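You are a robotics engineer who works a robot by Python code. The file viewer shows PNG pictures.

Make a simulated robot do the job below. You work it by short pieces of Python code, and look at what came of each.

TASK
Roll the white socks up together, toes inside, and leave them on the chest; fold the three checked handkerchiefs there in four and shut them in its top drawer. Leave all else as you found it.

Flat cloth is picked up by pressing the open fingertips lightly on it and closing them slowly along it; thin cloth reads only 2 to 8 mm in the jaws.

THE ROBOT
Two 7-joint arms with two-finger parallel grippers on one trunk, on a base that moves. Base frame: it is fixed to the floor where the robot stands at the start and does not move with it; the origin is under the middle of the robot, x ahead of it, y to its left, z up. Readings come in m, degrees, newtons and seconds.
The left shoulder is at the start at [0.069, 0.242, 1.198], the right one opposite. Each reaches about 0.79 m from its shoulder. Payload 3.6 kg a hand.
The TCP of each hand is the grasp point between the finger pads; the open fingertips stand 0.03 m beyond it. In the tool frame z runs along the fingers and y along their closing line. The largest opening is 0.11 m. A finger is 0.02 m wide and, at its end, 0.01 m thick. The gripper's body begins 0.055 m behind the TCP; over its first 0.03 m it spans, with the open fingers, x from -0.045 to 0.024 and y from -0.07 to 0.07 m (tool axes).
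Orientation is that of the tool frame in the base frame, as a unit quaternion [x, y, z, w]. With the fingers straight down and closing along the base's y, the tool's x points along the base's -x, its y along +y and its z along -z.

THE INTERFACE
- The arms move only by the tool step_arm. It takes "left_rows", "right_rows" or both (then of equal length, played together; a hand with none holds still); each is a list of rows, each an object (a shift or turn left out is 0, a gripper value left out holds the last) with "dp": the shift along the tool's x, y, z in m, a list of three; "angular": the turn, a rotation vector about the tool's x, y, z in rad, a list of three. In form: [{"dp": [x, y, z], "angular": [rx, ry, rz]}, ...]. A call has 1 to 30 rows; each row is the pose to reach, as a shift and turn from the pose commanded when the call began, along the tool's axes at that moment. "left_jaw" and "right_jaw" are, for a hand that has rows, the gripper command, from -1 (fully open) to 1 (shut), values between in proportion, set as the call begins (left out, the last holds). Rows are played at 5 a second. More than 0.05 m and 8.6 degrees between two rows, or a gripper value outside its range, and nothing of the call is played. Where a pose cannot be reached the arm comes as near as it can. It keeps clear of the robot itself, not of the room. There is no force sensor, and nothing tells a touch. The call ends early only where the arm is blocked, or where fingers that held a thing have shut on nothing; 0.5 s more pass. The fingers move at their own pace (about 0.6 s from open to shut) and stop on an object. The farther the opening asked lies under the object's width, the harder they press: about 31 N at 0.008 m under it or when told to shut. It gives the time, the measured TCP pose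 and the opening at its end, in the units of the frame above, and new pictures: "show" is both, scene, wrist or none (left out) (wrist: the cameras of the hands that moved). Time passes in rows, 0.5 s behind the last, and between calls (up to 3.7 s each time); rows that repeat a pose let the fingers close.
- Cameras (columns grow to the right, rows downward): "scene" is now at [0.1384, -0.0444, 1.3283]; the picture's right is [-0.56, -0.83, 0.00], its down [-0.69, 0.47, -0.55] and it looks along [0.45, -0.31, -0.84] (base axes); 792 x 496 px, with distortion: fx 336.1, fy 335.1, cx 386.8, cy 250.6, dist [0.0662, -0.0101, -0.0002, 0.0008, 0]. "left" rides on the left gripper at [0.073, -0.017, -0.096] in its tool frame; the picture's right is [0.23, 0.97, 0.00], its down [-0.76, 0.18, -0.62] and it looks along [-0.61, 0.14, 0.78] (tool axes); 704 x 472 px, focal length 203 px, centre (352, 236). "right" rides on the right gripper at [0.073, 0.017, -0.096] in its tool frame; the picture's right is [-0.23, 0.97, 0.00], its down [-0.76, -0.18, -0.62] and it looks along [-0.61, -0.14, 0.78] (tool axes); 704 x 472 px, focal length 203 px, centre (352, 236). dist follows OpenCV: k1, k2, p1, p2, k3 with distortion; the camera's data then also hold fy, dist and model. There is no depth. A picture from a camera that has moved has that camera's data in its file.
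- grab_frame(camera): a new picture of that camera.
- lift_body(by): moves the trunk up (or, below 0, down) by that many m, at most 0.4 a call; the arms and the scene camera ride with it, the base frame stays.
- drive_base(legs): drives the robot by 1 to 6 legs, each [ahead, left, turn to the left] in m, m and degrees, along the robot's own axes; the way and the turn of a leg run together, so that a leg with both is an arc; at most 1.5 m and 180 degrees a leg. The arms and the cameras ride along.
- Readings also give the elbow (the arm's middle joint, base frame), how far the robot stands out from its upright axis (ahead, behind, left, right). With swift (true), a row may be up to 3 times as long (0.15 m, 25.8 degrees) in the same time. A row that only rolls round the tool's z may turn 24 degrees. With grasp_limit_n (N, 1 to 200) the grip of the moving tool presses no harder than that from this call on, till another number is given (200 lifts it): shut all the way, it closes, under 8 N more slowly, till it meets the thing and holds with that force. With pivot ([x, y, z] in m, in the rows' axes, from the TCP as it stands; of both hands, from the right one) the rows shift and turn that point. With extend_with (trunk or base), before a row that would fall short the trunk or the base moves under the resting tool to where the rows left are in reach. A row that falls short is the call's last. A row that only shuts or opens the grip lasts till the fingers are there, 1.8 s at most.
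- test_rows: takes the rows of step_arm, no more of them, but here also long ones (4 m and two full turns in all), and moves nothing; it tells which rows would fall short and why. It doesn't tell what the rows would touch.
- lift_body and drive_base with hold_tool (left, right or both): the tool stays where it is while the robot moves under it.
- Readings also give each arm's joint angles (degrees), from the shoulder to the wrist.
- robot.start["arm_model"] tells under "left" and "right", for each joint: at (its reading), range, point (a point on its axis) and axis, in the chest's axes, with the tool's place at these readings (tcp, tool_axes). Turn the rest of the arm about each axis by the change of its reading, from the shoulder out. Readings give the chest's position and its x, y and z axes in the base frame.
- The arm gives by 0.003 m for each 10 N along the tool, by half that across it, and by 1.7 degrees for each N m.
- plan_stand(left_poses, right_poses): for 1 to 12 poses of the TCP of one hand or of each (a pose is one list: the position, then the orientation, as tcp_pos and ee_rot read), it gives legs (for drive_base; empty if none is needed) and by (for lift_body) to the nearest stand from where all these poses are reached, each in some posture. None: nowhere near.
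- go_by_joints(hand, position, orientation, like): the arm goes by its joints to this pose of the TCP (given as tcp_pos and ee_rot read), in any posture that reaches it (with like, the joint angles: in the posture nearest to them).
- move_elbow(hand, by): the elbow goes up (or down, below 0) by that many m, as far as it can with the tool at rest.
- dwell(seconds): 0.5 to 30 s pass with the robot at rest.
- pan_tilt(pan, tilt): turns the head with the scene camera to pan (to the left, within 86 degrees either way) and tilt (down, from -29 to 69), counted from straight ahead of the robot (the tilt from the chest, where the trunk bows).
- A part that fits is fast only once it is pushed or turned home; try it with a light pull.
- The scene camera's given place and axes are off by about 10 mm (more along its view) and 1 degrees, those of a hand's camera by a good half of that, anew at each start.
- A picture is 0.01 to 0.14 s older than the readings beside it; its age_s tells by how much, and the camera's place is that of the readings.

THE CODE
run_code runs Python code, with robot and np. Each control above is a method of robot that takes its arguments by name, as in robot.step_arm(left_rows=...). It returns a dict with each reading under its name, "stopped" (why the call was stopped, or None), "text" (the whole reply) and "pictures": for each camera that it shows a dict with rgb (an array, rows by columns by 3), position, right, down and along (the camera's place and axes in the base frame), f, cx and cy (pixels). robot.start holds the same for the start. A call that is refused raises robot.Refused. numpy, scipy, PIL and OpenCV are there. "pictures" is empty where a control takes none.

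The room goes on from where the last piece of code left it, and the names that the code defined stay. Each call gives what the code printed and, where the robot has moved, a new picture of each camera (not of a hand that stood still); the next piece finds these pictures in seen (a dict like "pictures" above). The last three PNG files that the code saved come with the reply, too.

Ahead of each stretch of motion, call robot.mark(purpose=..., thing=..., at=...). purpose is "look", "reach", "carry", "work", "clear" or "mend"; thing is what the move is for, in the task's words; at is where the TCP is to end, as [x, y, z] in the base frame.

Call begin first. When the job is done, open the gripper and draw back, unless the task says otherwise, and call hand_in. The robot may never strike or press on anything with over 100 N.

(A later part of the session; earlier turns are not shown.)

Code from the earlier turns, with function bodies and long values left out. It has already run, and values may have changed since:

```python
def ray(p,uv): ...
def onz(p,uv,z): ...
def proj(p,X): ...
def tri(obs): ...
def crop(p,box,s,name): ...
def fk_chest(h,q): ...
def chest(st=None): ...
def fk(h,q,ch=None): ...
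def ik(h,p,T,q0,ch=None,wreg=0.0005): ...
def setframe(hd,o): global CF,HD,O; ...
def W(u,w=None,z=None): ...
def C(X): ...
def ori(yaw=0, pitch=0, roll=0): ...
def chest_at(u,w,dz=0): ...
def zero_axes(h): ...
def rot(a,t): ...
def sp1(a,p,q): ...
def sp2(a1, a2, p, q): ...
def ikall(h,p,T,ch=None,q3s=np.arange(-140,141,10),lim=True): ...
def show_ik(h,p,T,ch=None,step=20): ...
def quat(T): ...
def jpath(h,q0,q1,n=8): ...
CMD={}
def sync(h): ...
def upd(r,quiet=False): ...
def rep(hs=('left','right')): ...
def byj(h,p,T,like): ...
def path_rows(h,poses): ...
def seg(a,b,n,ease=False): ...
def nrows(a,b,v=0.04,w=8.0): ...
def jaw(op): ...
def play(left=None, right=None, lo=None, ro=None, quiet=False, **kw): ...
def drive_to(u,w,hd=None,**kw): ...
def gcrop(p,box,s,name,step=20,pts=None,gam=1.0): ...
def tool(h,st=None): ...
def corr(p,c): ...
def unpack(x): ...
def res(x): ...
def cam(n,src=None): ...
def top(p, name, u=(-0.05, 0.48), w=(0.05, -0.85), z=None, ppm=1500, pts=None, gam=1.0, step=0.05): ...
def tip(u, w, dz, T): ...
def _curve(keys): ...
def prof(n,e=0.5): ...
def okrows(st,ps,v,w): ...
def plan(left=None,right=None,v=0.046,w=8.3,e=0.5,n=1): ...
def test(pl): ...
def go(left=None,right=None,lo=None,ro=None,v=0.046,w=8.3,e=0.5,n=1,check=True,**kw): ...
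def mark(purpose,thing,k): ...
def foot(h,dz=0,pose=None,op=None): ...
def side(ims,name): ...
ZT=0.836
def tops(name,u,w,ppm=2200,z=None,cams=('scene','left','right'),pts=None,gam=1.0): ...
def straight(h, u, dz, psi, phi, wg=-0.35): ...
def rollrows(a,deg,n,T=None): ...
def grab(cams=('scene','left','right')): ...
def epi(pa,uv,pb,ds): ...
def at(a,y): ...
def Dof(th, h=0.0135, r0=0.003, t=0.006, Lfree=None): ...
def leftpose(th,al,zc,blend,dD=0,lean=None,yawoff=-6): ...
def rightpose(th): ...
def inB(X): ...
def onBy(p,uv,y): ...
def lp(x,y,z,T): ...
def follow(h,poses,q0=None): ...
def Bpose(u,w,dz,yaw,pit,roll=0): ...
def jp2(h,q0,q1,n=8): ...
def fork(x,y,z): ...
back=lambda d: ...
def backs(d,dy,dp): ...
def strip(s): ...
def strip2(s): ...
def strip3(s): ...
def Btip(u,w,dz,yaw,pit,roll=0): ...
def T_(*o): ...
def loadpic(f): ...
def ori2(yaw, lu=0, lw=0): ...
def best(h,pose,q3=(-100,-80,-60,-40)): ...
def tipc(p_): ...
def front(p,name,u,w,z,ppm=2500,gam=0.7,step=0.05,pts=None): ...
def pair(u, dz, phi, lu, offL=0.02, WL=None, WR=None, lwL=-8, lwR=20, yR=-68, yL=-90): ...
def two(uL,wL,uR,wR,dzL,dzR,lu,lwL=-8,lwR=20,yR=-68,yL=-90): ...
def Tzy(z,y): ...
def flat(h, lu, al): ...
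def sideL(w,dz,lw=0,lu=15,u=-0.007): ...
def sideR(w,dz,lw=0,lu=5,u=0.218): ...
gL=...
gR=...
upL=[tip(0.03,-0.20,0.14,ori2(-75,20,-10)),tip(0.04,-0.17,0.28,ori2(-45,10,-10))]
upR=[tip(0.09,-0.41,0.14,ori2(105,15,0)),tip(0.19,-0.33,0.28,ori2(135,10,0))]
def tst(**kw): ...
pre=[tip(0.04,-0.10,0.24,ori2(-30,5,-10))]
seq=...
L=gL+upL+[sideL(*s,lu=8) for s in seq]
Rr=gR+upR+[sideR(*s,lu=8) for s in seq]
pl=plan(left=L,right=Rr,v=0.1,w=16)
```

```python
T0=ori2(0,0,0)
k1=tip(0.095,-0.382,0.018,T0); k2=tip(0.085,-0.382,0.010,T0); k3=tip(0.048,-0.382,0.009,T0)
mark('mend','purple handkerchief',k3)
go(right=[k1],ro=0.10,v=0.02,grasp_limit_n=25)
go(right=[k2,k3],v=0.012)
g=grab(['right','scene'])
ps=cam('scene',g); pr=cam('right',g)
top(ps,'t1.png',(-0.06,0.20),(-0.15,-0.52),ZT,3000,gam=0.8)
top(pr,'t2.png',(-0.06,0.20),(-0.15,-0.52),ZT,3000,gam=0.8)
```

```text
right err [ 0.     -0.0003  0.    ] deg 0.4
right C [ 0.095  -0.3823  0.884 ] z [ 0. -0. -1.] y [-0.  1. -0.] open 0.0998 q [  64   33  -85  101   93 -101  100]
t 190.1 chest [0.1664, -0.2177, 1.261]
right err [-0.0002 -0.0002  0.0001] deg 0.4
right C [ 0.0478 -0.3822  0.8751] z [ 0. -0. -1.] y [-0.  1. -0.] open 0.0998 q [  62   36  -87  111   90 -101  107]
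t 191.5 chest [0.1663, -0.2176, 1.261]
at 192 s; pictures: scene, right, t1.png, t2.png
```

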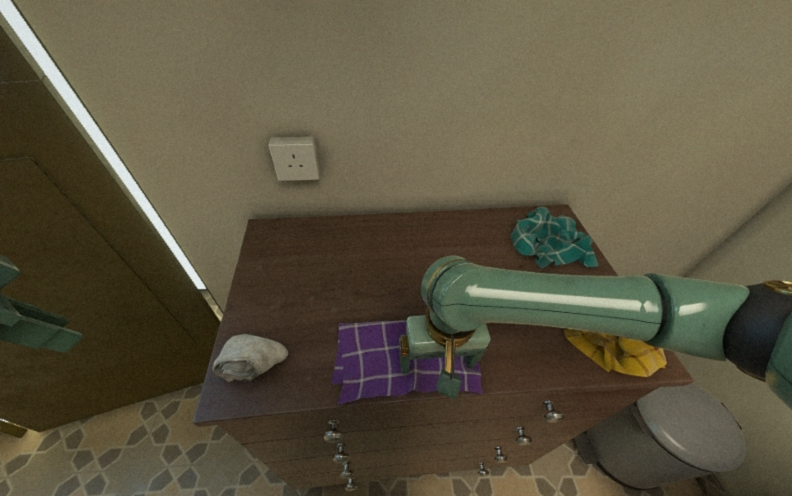

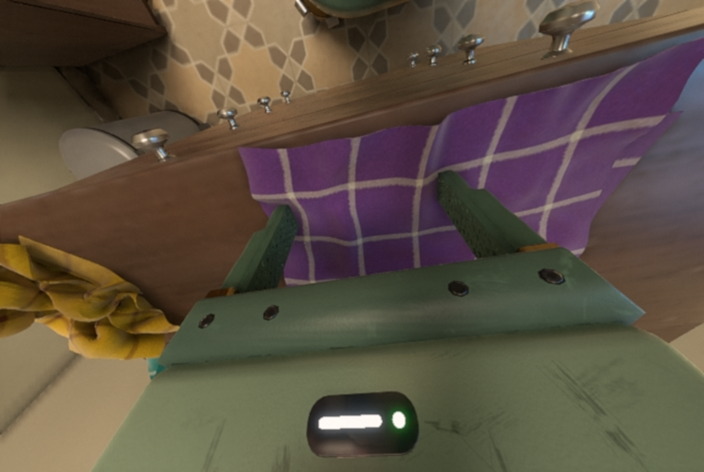

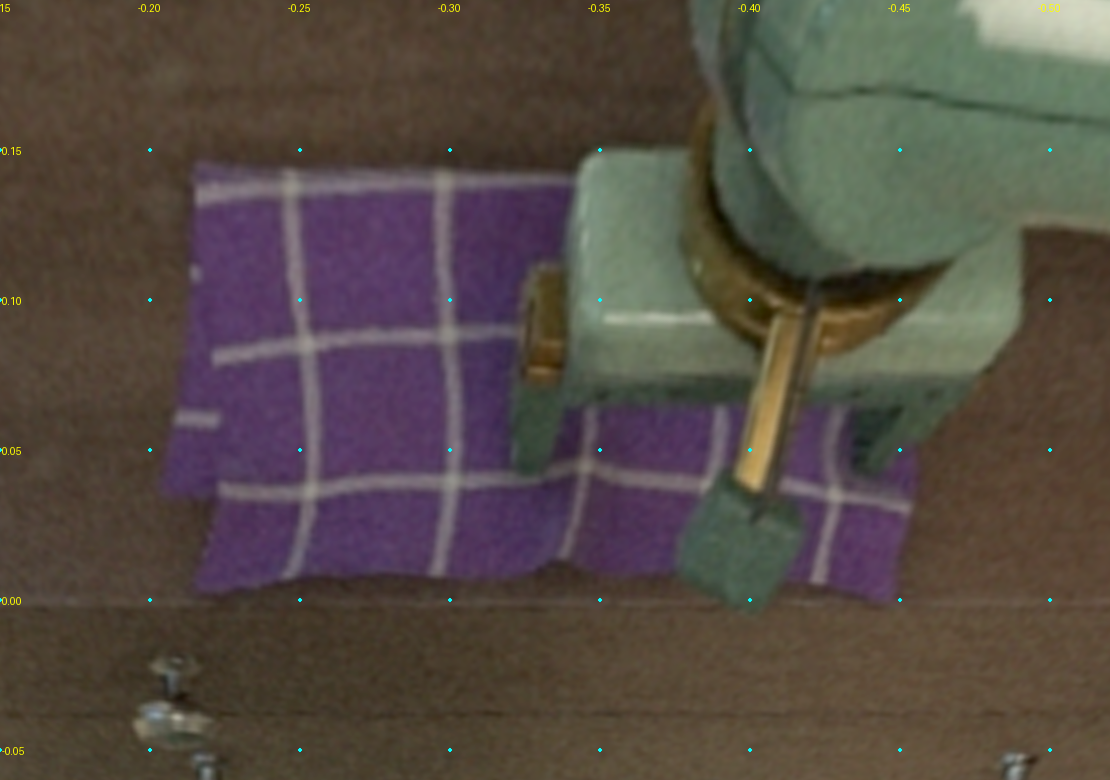

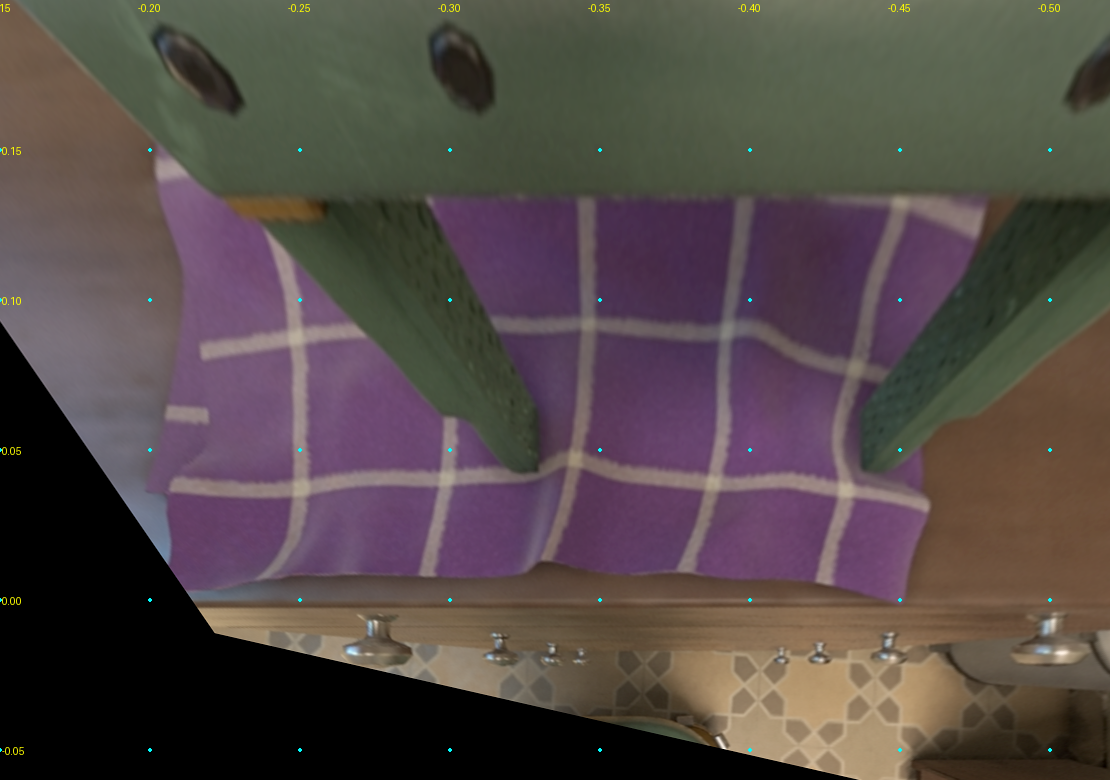

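```python
k3=tip(0.048,-0.382,0.0042,T0); k4=tip(0.020,-0.382,0.0042,T0); k5=tip(0.020,-0.390,0.035,T0)
mark('mend','purple handkerchief',k4)
rowsR=[k3,k3]+seg(k3,k4,4)+[k4]+seg(k4,k5,2)
plL=plan(left=[tip(0.06,-0.08,0.17,flat('left',10,10)),tip(0.02,-0.13,0.12,flat('left',25,25))],v=0.03)['left']
print(len(rowsR),len(plL))
n=len(rowsR)
while len(plL)<n: plL=plL+[plL[-1]]
while len(rowsR)<len(plL): rowsR=rowsR+[rowsR[-1]]
print(test({'left':plL,'right':rowsR}))
play(plL,rowsR,lo=0.04)
g=grab(['right','scene','left'])
ps=cam('scene',g); pr=cam('right',g); plf=cam('left',g)
top(ps,'t1.png',(-0.06,0.20),(-0.15,-0.52),ZT,3000,gam=0.8)
top(pr,'t2.png',(-0.06,0.20),(-0.15,-0.52),ZT,3000,gam=0.8)
```

```text
9 13
every row is in reach
left err [-0.0006 -0.0006  0.0013] deg 0.4
right err [ 0.0001 -0.0008 -0.0001] deg 0.3
left C [ 0.0079 -0.1253  0.9845] z [ 0.39 -0.18 -0.9 ] y [ 0.82 -0.38  0.43] open 0.0398 q [  61   46  -82  143   73 -107   11]
right C [ 0.0201 -0.3908  0.9009] z [ 0. -0. -1.] y [-0.  1. -0.] open 0.0998 q [  64   40  -88  120   93 -104  114]
t 194.6 chest [0.1664, -0.2178, 1.261]
at 195 s; pictures: scene, right, left, t1.png, t2.png
```

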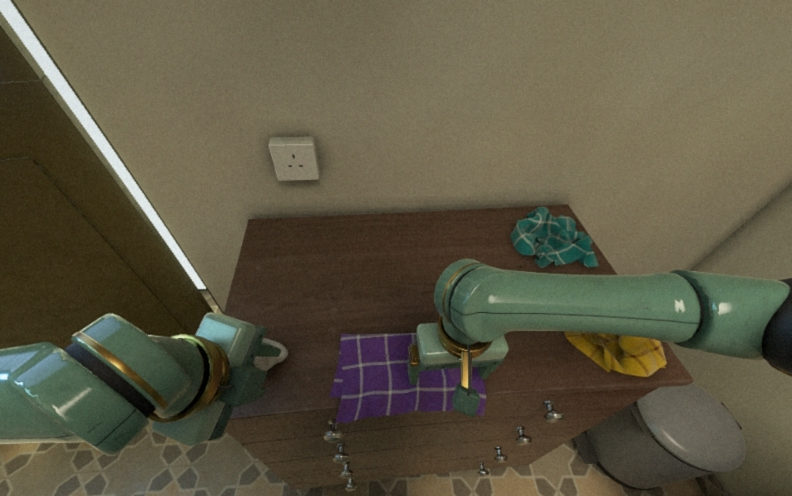

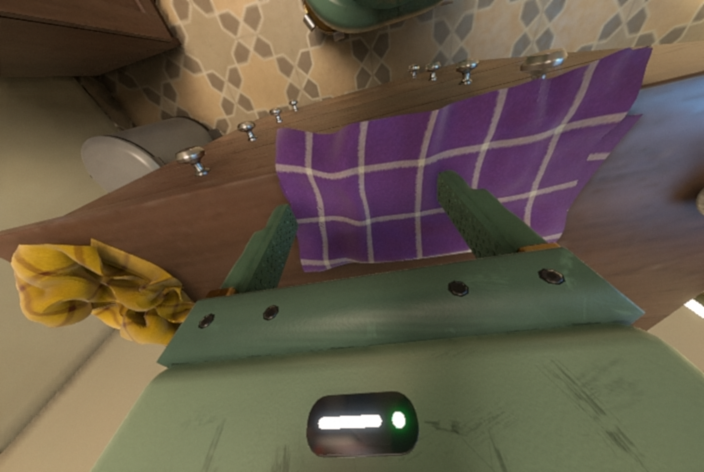

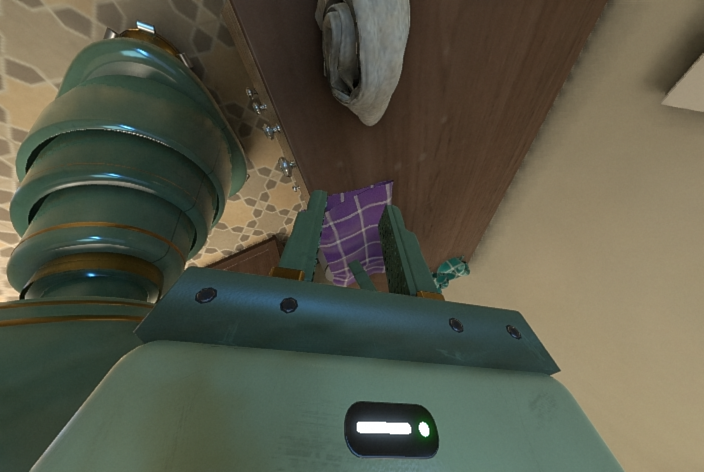

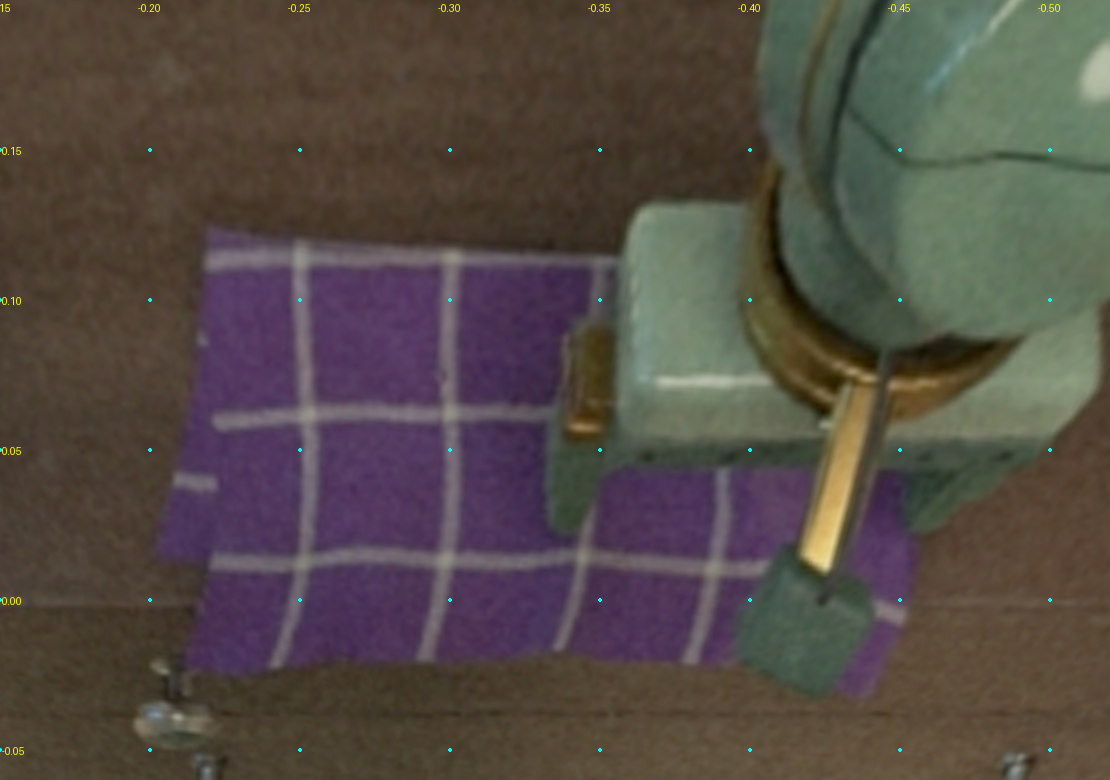

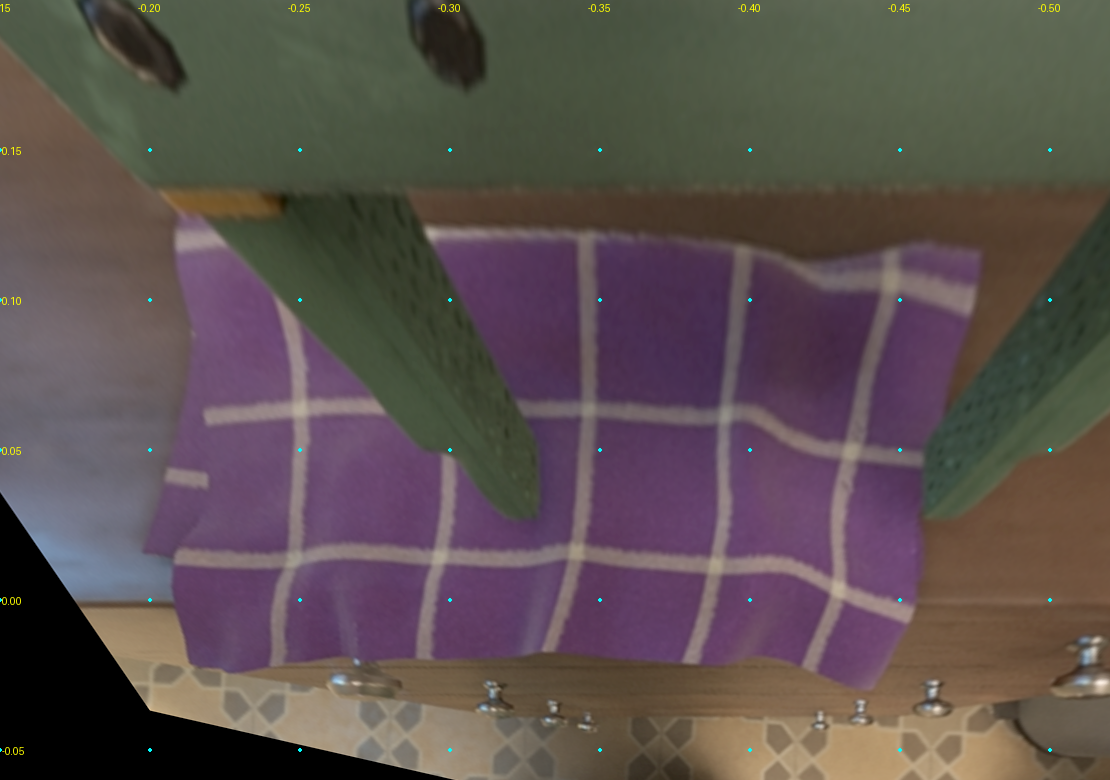

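```python
L=[tip(-0.022,-0.180,0.055,flat('left',45,35)),tip(-0.036,-0.210,0.010,flat('left',60,37)),tip(-0.008,-0.230,0.007,flat('left',60,37))]
Rr=[tip(-0.015,-0.415,0.048,flat('right',25,-30)),tip(-0.046,-0.432,0.012,flat('right',60,0)),tip(-0.005,-0.433,0.007,flat('right',60,0))]
mark('reach','purple handkerchief',L[-1])
pl=plan(left=L,right=Rr,v=0.03); print(len(pl['left']),test(pl))
for a,b in zip(pl['left'],pl['right']):
    print(np.round(C(a[0]+0.03*a[1][:,2])-[0,0,ZT],3),np.round(C(b[0]+0.03*b[1][:,2])-[0,0,ZT],3))
```

```text
18 left hand would fall short: row 2, 3, 4, 5, 6, 7 (row 2: joint 4 at its end (1 is at the shoulder); short by 0.004 m and 1.0 degrees; another posture of the arm reaches the last pose; with extend_with the robot looks for a place from which the rows are in reach)
right hand would fall short: row 12, 13, 14, 15, 16, 17 (row 12: the arm would meet the robot's body; short by 0.011 m and 6.0 degrees; another posture of the arm reaches the last pose; with extend_with the robot looks for a place from which the rows are in reach)
[ 0.017 -0.133  0.116] [ 0.018 -0.391  0.037]
[ 0.013 -0.137  0.111] [ 0.016 -0.393  0.039]
[ 0.008 -0.142  0.105] [ 0.013 -0.395  0.041]
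[ 0.003 -0.148  0.098] [ 0.01  -0.398  0.042]
[-0.002 -0.154  0.09 ] [ 0.007 -0.401  0.044]
[-0.008 -0.16   0.082] [ 0.003 -0.404  0.045]
[-0.013 -0.166  0.074] [-0.002 -0.407  0.046]
[-0.017 -0.173  0.065] [-0.006 -0.41   0.047]
[-0.022 -0.179  0.056] [-0.012 -0.413  0.048]
[-0.026 -0.185  0.046] [-0.016 -0.416  0.048]
[-0.03  -0.191  0.034] [-0.023 -0.419  0.045]
[-0.034 -0.197  0.024] [-0.03  -0.422  0.038]
[-0.036 -0.202  0.015] [-0.038 -0.425  0.03 ]
[-0.037 -0.208  0.011] [-0.043 -0.428  0.022]
[-0.034 -0.213  0.009] [-0.046 -0.43   0.016]
[-0.026 -0.219  0.008] [-0.046 -0.432  0.012]
[-0.016 -0.225  0.007] [-0.031 -0.433  0.009]
[-0.008 -0.23   0.007] [-0.005 -0.433  0.007]
at 195 s; pictures: scene
```

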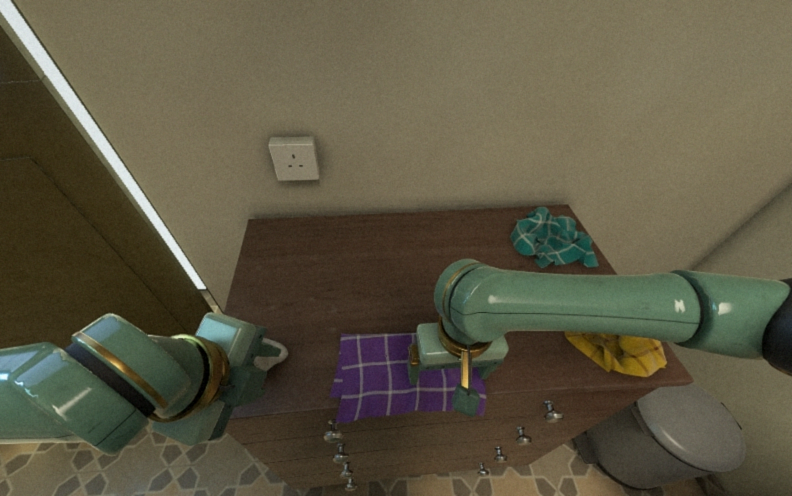

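```python
for al in (8,14,20):
    L=[tip(0.004,-0.165,0.07,flat('left',28,30)),tip(-0.024,-0.195,0.035,flat('left',45,38)),tip(-0.035,-0.211,0.010,flat('left',60,39)),tip(-0.008,-0.230,0.007,flat('left',60,39))]
    s=np.tan(np.radians(al))
    Rr=[tip(0.003,-0.41,0.042,flat('right',8,-45)),tip(-0.025,-0.432,0.036,flat('right',35,al-10)),tip(-0.042,-0.431-0.036*s,0.012,flat('right',58,al)),tip(-0.006,-0.431,0.007,flat('right',58,al))]
    pl=plan(left=L,right=Rr,v=0.03); t=test(pl); print(al,len(pl['left']),t)
    if t.startswith('every'): break
for a,b in zip(pl['left'],pl['right']):
    print(np.round(C(a[0]+0.03*a[1][:,2])-[0,0,ZT],3),np.round(C(b[0]+0.03*b[1][:,2])-[0,0,ZT],3))
```

```text
8 20 every row is in reach
[ 0.018 -0.135  0.113] [ 0.019 -0.392  0.036]
[ 0.016 -0.141  0.104] [ 0.018 -0.393  0.037]
[ 0.013 -0.148  0.094] [ 0.016 -0.396  0.039]
[ 0.01  -0.156  0.084] [ 0.014 -0.398  0.04 ]
[ 0.006 -0.162  0.074] [ 0.012 -0.401  0.041]
[ 0.002 -0.168  0.066] [ 0.009 -0.404  0.041]
[-0.003 -0.173  0.059] [ 0.005 -0.408  0.042]
[-0.008 -0.179  0.053] [ 0.002 -0.411  0.042]
[-0.013 -0.184  0.048] [-0.001 -0.415  0.042]
[-0.018 -0.189  0.043] [-0.004 -0.419  0.042]
[-0.022 -0.193  0.038] [-0.009 -0.423  0.041]
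[-0.026 -0.197  0.032] [-0.014 -0.427  0.039]
[-0.029 -0.2    0.025] [-0.019 -0.43   0.038]
[-0.033 -0.203  0.019] [-0.024 -0.432  0.036]
[-0.035 -0.206  0.014] [-0.03  -0.433  0.033]
[-0.035 -0.209  0.011] [-0.036 -0.435  0.025]
[-0.034 -0.212  0.009] [-0.041 -0.436  0.018]
[-0.027 -0.218  0.008] [-0.042 -0.436  0.013]
[-0.017 -0.224  0.007] [-0.031 -0.435  0.009]
[-0.008 -0.23   0.007] [-0.006 -0.431  0.007]
at 195 s; pictures: scene
```

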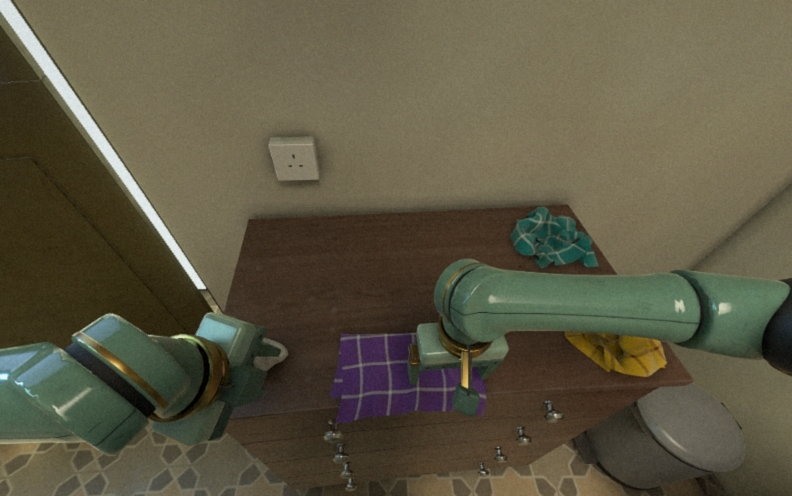

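```python
rl=pl['left']; rr=pl['right']
rl=rl+[rl[-1]]; rr=rr[:-1]+seg(rr[-2],rr[-1],2)
play(rl,rr,lo=0.04,ro=0.04)
g=grab(['right','scene','left'])
ps=cam('scene',g); pr=cam('right',g); plf=cam('left',g)
gcrop(plf,(250,120,480,300),5,'l.png'); gcrop(pr,(230,120,460,300),5,'r.png')
top(ps,'t1.png',(-0.08,0.18),(-0.15,-0.52),ZT,3000,gam=0.8)
```

```text
left err [-0.0003 -0.0003  0.0016] deg 0.4
right err [0.0005 0.0005 0.0003] deg 0.2
left C [-0.0285 -0.2139  0.8596] z [ 0.67 -0.54 -0.5 ] y [ 0.39 -0.32  0.86] open 0.0398 q [ 34  40 -99 122 -19 -64   7]
right C [-0.0307 -0.4341  0.8592] z [ 0.84  0.12 -0.53] y [-0.52 -0.07 -0.85] open 0.0398 q [  50   48 -124  129   -6 -105   55]
t 199.2 chest [0.1665, -0.2176, 1.2605]
at 199 s; pictures: scene, right, left, l.png, r.png, t1.png
```

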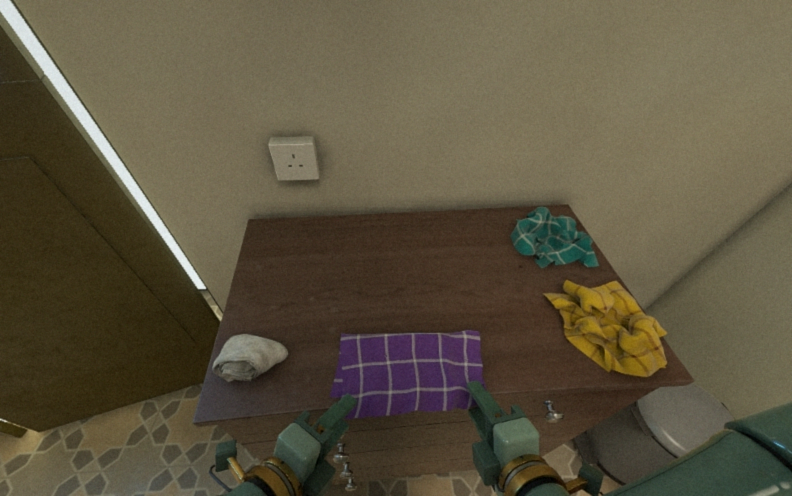

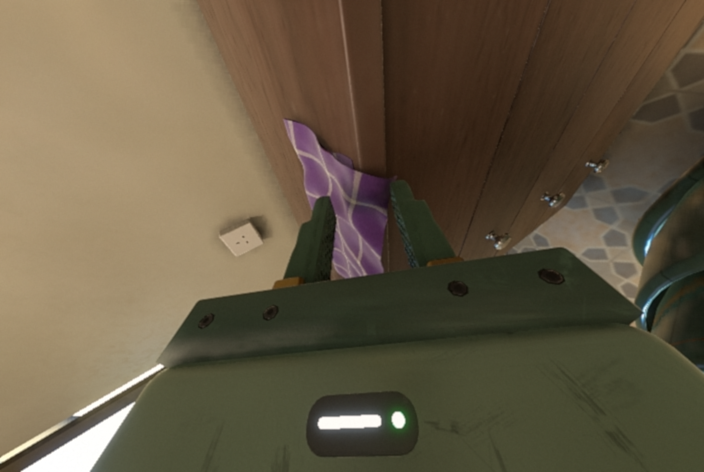

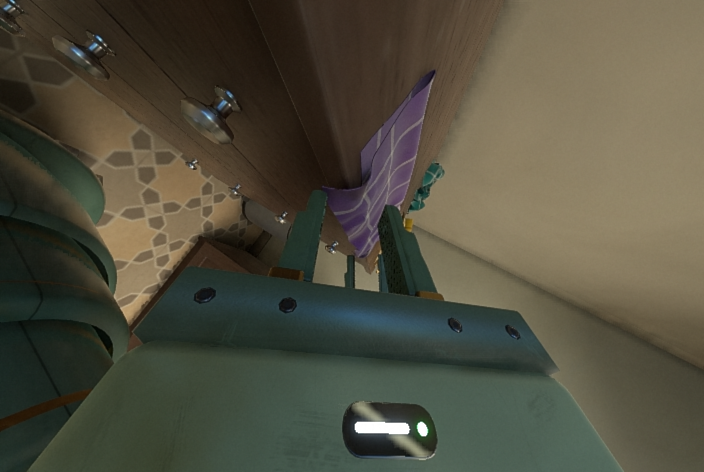

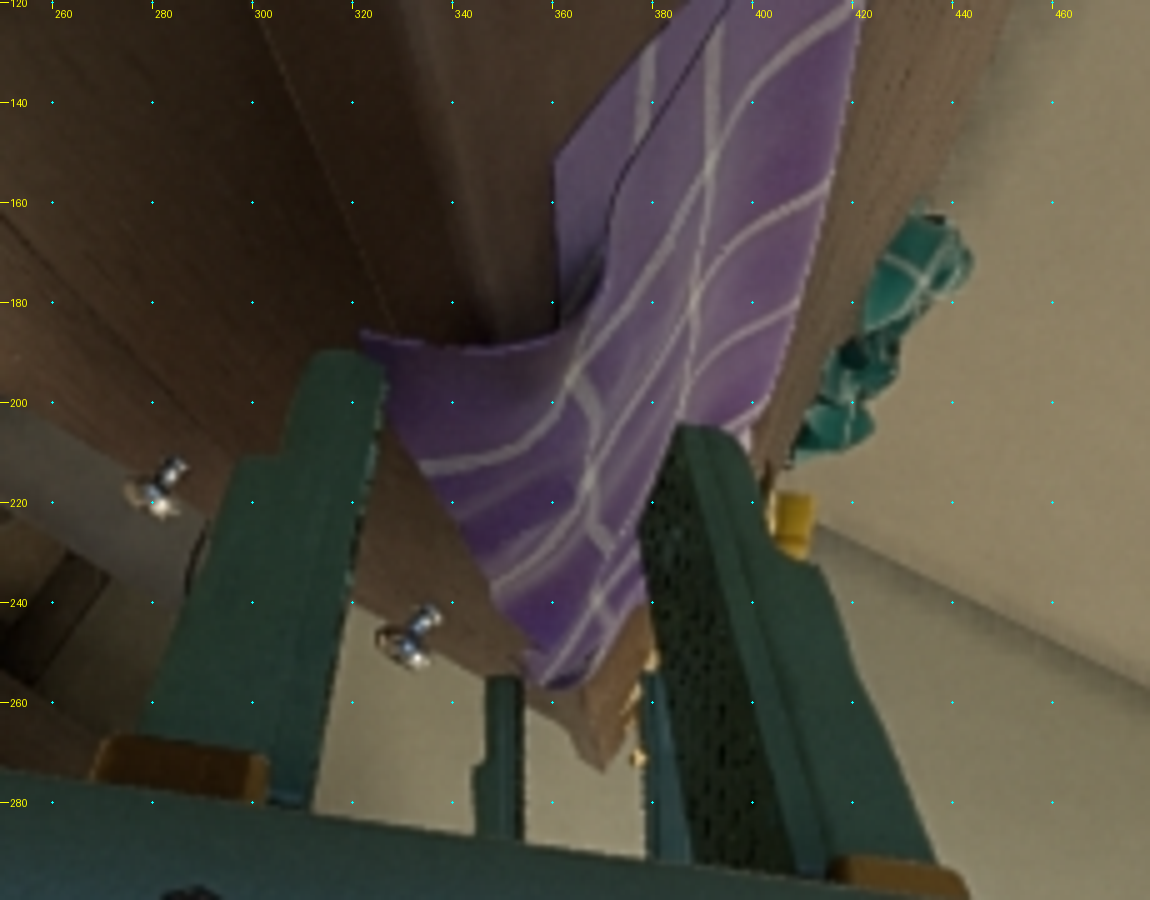

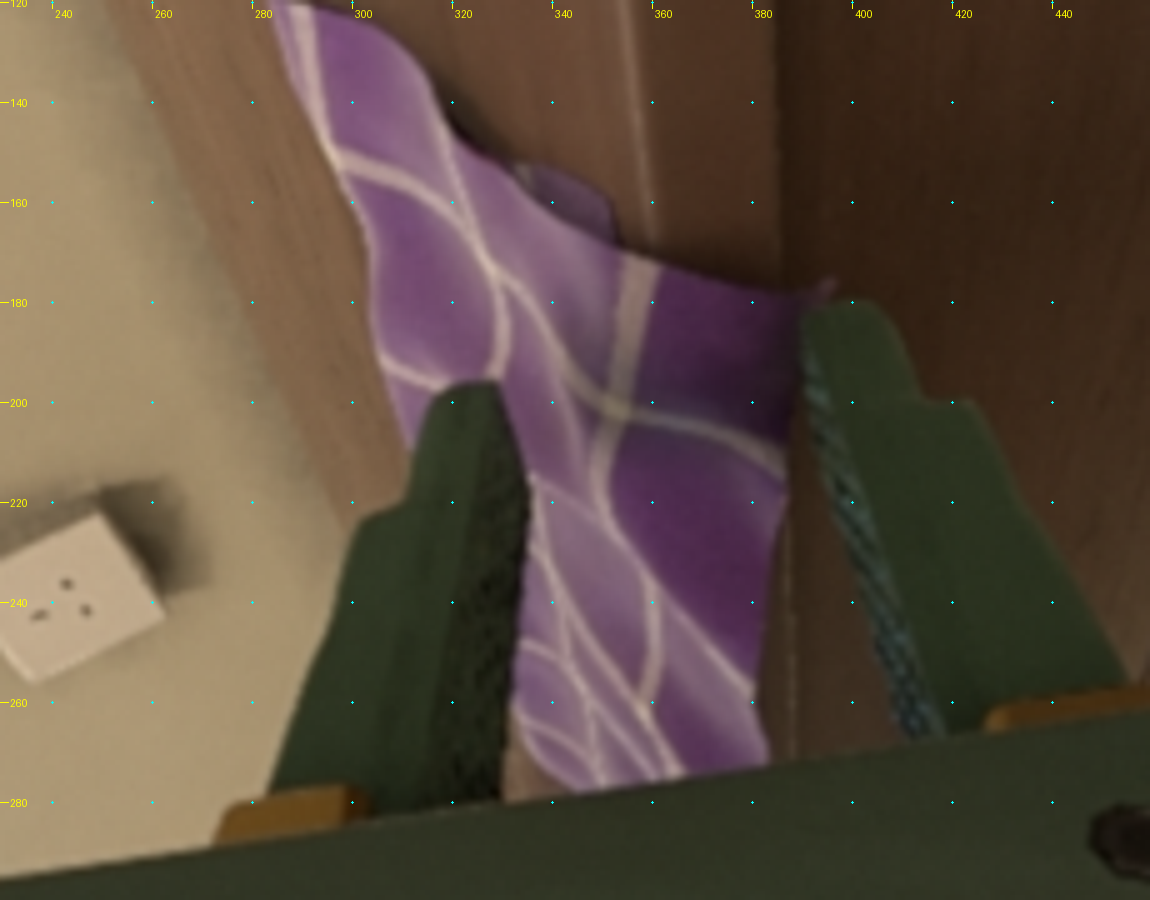

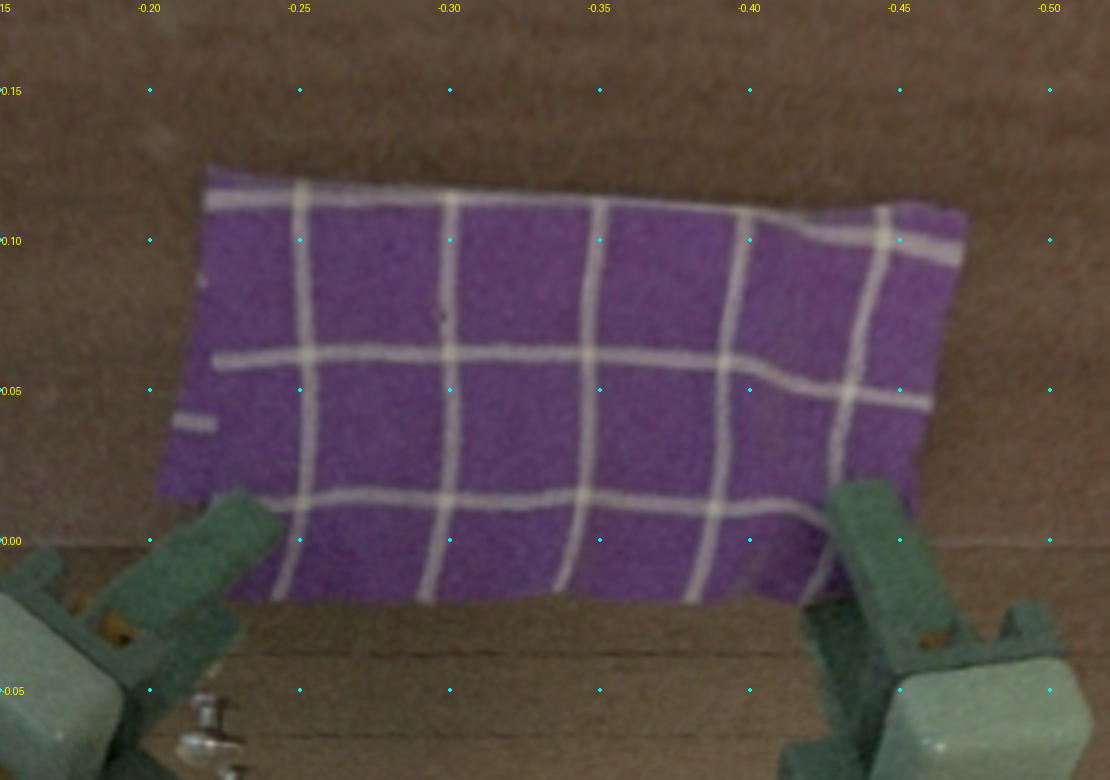

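```python
def PC(pic,pts): return [tuple(np.round(proj(pic,W(*p)),1)) for p in pts]
import itertools
print(T_((plf,(333.5,213)),(ps,tuple(proj(ps,W(-0.0205,-0.2435,ZT))))))
print(T_((plf,(348,238)),(ps,tuple(proj(ps,W(-0.021,-0.292,ZT))))))
print(T_((pr,(386,214)),(ps,tuple(proj(ps,W(-0.021,-0.419,ZT))))))
print(T_((pr,(379,258)),(ps,tuple(proj(ps,W(-0.021,-0.381,ZT))))))
print('bottom corner',T_((plf,(360.5,151)),(ps,tuple(proj(ps,W(0.015,-0.2025,ZT))))))
for w_ in (-0.17,-0.19,-0.21,-0.23): print('L edge',w_,PC(plf,[(0,w_,ZT),(0,w_,ZT-0.02)]))
for w_ in (-0.49,-0.47,-0.45,-0.43): print('R edge',w_,PC(pr,[(0,w_,ZT),(0,w_,ZT-0.02)]))
def fing(h,o):
    p,T=tool(h)
    return {n:np.round(C(p+T@np.array([x,y,0.03]))-[0,0,ZT],4) for n,(x,y) in dict(py_cam=(0.01,o/2),my_cam=(0.01,-o/2)).items()}, {n:np.round(proj(cam(h,g),p+T@np.array([x,y,0.03])),1) for n,(x,y) in dict(py_cam=(0.01,o/2),my_cam=(0.01,-o/2)).items()}
print(fing('left',0.04)); print(fing('right',0.04))
for nm,pic,uv,ws in (('L',plf,(322,186),(-0.205,-0.21,-0.215,-0.22)),('R',pr,(396,176),(-0.45,-0.445,-0.44,-0.435))):
    o=C(pic['position']); d=C(pic['position']+ray(pic,uv) if np.ndim(ray(pic,uv))==1 else pic['position']+ray(pic,uv)[1])-o
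    for w_ in ws: print(nm,np.round(o+d*(w_-o[1])/d[1]-[0,0,ZT],4))
```

```text
C [-0.015  -0.2428  0.8258] [[-2.3, 2.3], [[-0.3, -1.8]]]
[-0.015  -0.2428  0.8258]
C [-0.0173 -0.292   0.8318] [[-1.7, 1.7], [[-0.3, -1.8]]]
[-0.0173 -0.292   0.8318]
C [-0.0185 -0.4209  0.8326] [[2.0, 1.5], [[0.4, -1.1]]]
[-0.0185 -0.4209  0.8326]
C [-0.0205 -0.3808  0.8424] [[2.4, 1.8], [[0.4, -1.7]]]
[-0.0205 -0.3808  0.8424]
C [ 0.0169 -0.2016  0.8367] [[-2.5, 2.9], [[-0.6, -1.4]]]
bottom corner [ 0.0169 -0.2016  0.8367]
L edge -0.17 [(array([329.6, 133. ]),), (array([296.1, 119.6]),)]
L edge -0.19 [(array([338.5, 161.9]),), (array([309.9, 149.2]),)]
L edge -0.21 [(array([344.8, 182.4]),), (array([319.9, 170.7]),)]
L edge -0.23 [(array([349.5, 197.7]),), (array([327.5, 186.9]),)]
R edge -0.49 [(array([355.2,  96.3]),), (array([386.3,  85.8]),)]
R edge -0.47 [(array([360.1, 137.5]),), (array([387.3, 126.2]),)]
R edge -0.45 [(array([363.9, 169.6]),), (array([388.1, 158.2]),)]
R edge -0.43 [(array([367. , 195.5]),), (array([388.8, 184.1]),)]
({'py_cam': array([ 0.0058, -0.2287,  0.0258]), 'my_cam': array([-0.0098, -0.2159, -0.0087])}, {'py_cam': array([[384.6, 205.6]]), 'my_cam': array([[327.7, 193.6]])})
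({'py_cam': array([-0.0145, -0.4419, -0.0096]), 'my_cam': array([ 0.0064, -0.4389,  0.0244])}, {'py_cam': array([[390.6, 183.2]]), 'my_cam': array([[330.5, 195.8]])})
Traceback (most recent call last):
  File "code137", line 15, in <module>
    o=C(pic['position']); d=C(pic['position']+ray(pic,uv) if np.ndim(ray(pic,uv))==1 else pic['position']+ray(pic,uv)[1])-o
                                                                                                          ~~~~~~~~~~~^^^
IndexError: index 1 is out of bounds for axis 0 with size 1
at 199 s; pictures: none, as the robot has not moved
```

```python
def lowtip(u,w,dz,T,o):
    y=T[:,1]*np.sign(T[2,1])
    p,T=tip(u,w,dz,T)
    return (p+y*o/2,T)
TL=flat('left',60,39); TR=flat('right',58,8); o=0.055
L=[lowtip(-0.026,-0.216,-0.018,TL,o),lowtip(-0.022,-0.218,-0.029,TL,o),lowtip(-0.010,-0.227,-0.028,TL,o),lowtip(-0.010,-0.227,-0.014,TL,o),lowtip(-0.010,-0.227,0.001,TL,o)]
Rr=[lowtip(-0.026,-0.433,-0.020,TR,o),lowtip(-0.021,-0.433,-0.033,TR,o),lowtip(-0.005,-0.431,-0.032,TR,o),lowtip(-0.005,-0.431,-0.016,TR,o),lowtip(-0.005,-0.431,0.001,TR,o)]
rl=L[:3]+[L[2]]+L[3:]; rr=Rr[:3]+[Rr[2]]+Rr[3:]
print(test({'left':rl,'right':rr}))
mark('reach','purple handkerchief',L[-1])
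play(rl,rr,lo=o,ro=o)
g=grab(['right','scene','left'])
ps=cam('scene',g); pr=cam('right',g); plf=cam('left',g)
gcrop(plf,(250,120,480,300),5,'l.png'); gcrop(pr,(230,120,460,300),5,'r.png')
top(ps,'t1.png',(-0.08,0.18),(-0.15,-0.52),ZT,3000,gam=0.8)
```

```text
every row is in reach
left err [-0.0008 -0.0007  0.0011] deg 0.4
right err [ 0.0001 -0.     -0.0005] deg 0.2
left C [-0.0203 -0.22    0.8769] z [ 0.67 -0.54 -0.5 ] y [ 0.39 -0.32  0.86] open 0.0547 q [ 36  39 -98 125 -15 -66   5]
right C [-0.0157 -0.4326  0.8757] z [ 0.84  0.12 -0.53] y [-0.52 -0.07 -0.85] open 0.0547 q [  53   49 -123  131   -4 -104   53]
t 201.4 chest [0.166, -0.2177, 1.2613]
at 201 s; pictures: scene, right, left, l.png, r.png, t1.png
```

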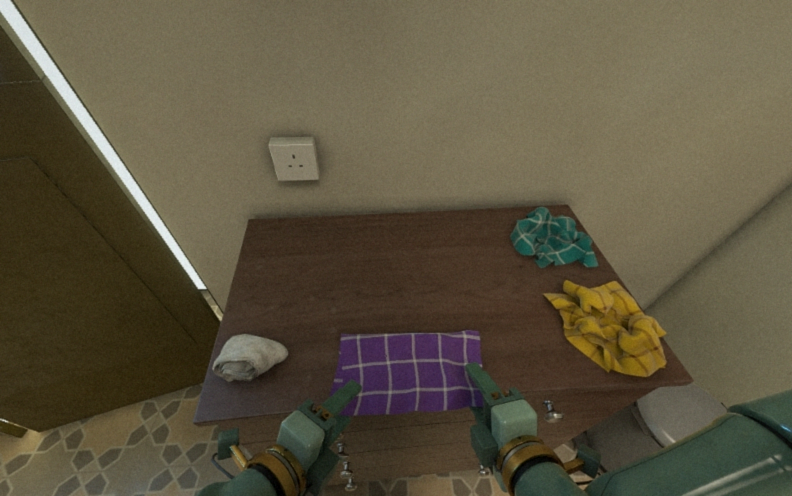

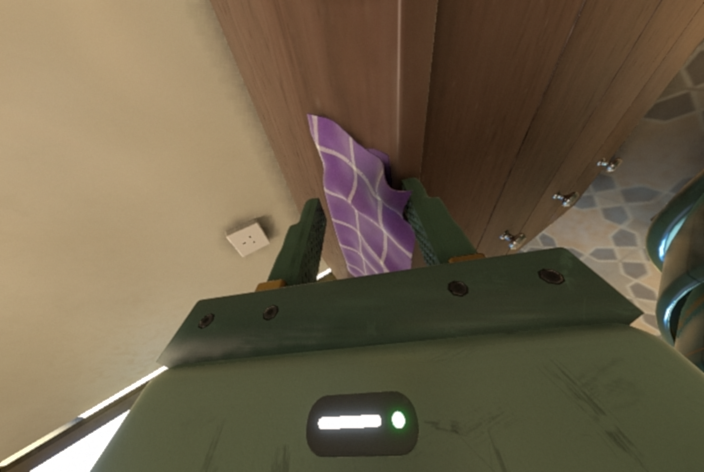

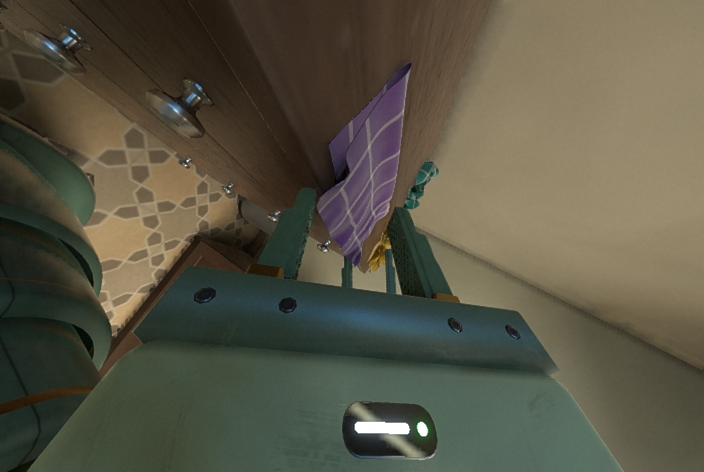

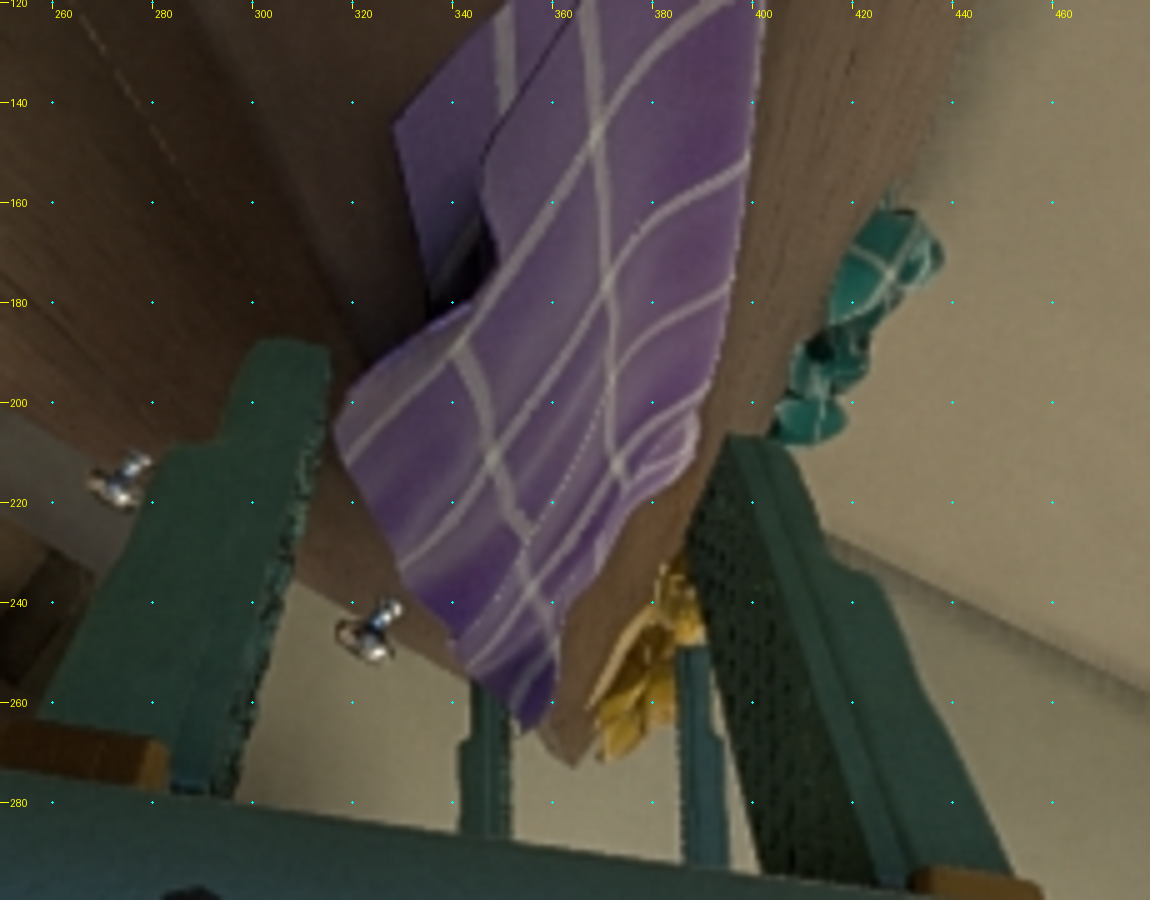

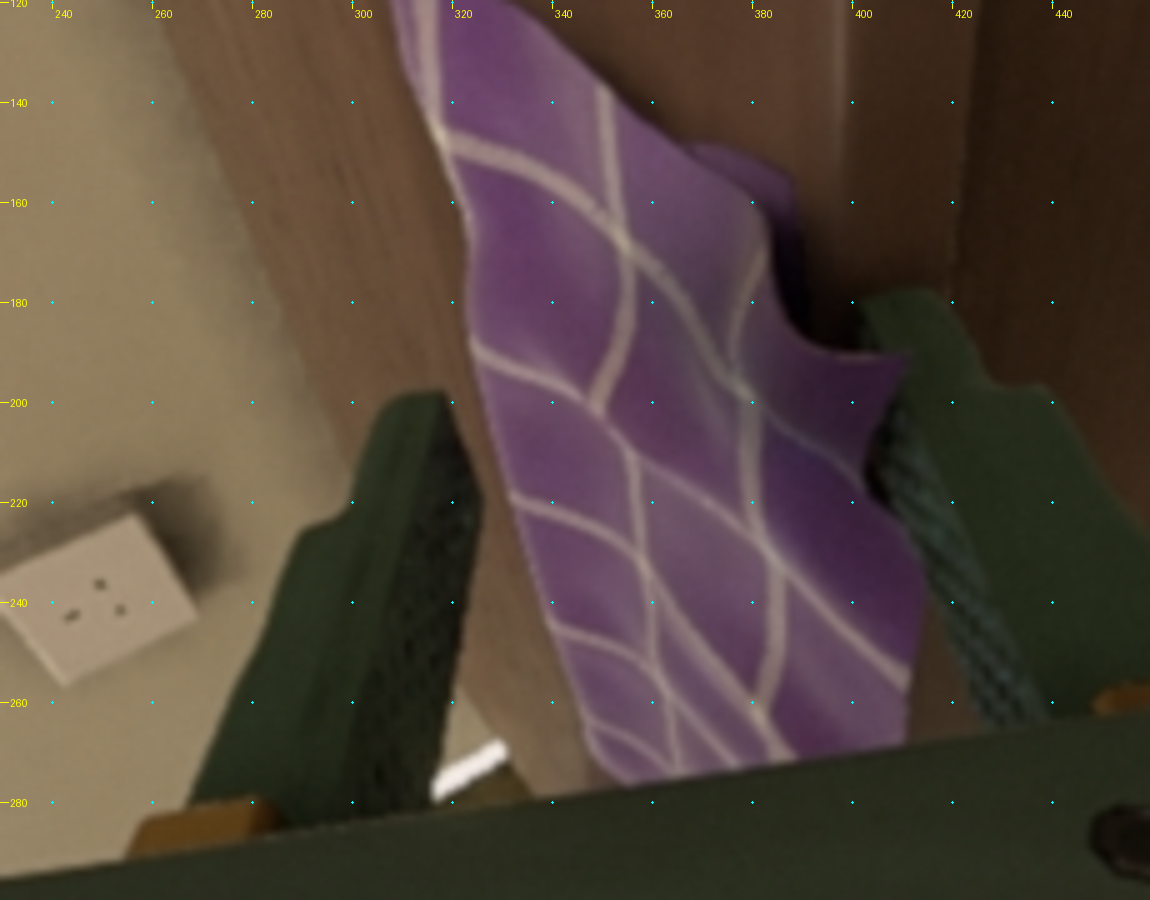

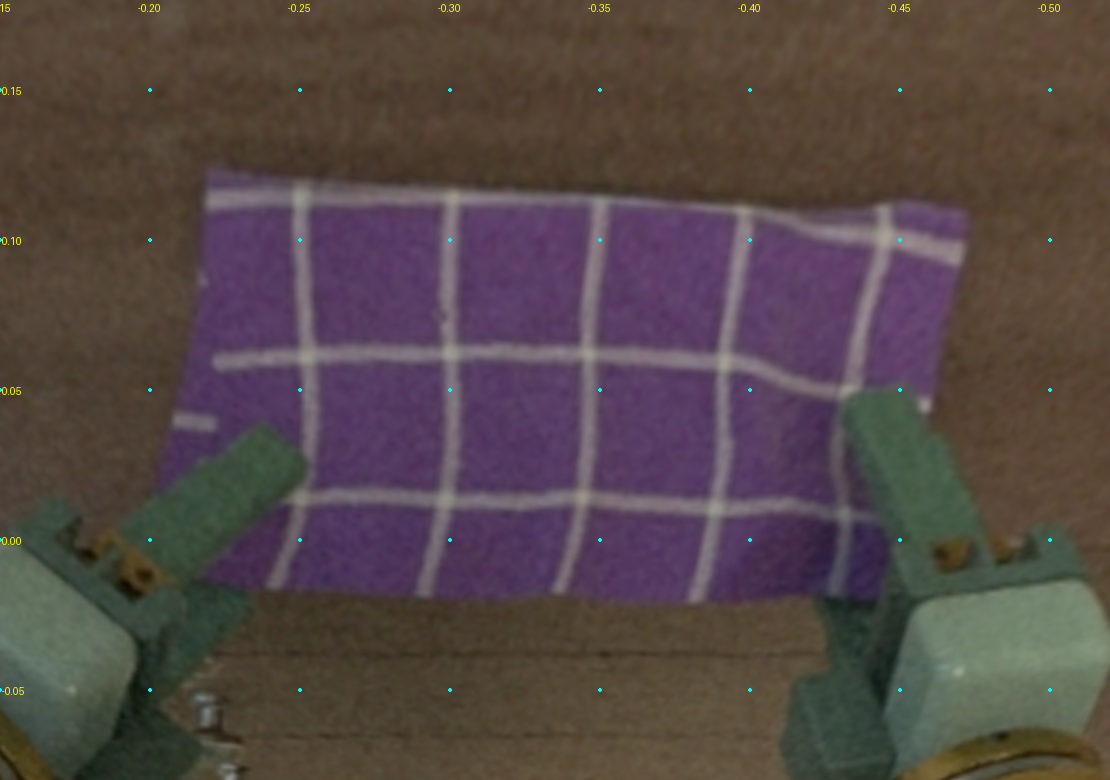

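```python
kL=(CMD['left'][0]+0.004*CMD['left'][1][:,2]*0+np.array([0,0,0.0]),CMD['left'][1]); kR=CMD['right']
play([CMD['left']]*2,[CMD['right']]*2,lo=0.0,ro=0.0,grasp_limit_n=25)
g=grab(['right','scene','left'])
ps=cam('scene',g); pr=cam('right',g); plf=cam('left',g)
gcrop(plf,(250,120,480,300),5,'l.png'); gcrop(pr,(230,120,460,300),5,'r.png')
top(ps,'t1.png',(-0.08,0.18),(-0.15,-0.52),ZT,3000,gam=0.8)
```

```text
left err [-0.0001 -0.0002  0.0013] deg 0.3
right err [ 0.0008 -0.0005 -0.0005] deg 0.2
left C [-0.0196 -0.2195  0.8771] z [ 0.67 -0.54 -0.5 ] y [ 0.39 -0.31  0.87] open 0.0017 q [ 36  40 -98 125 -15 -65   5]
right C [-0.015  -0.433   0.8757] z [ 0.84  0.12 -0.53] y [-0.53 -0.07 -0.85] open 0.0018 q [  53   49 -123  131   -4 -104   53]
t 203.6 chest [0.1662, -0.2177, 1.2613]
at 204 s; pictures: scene, right, left, l.png, r.png, t1.png
```

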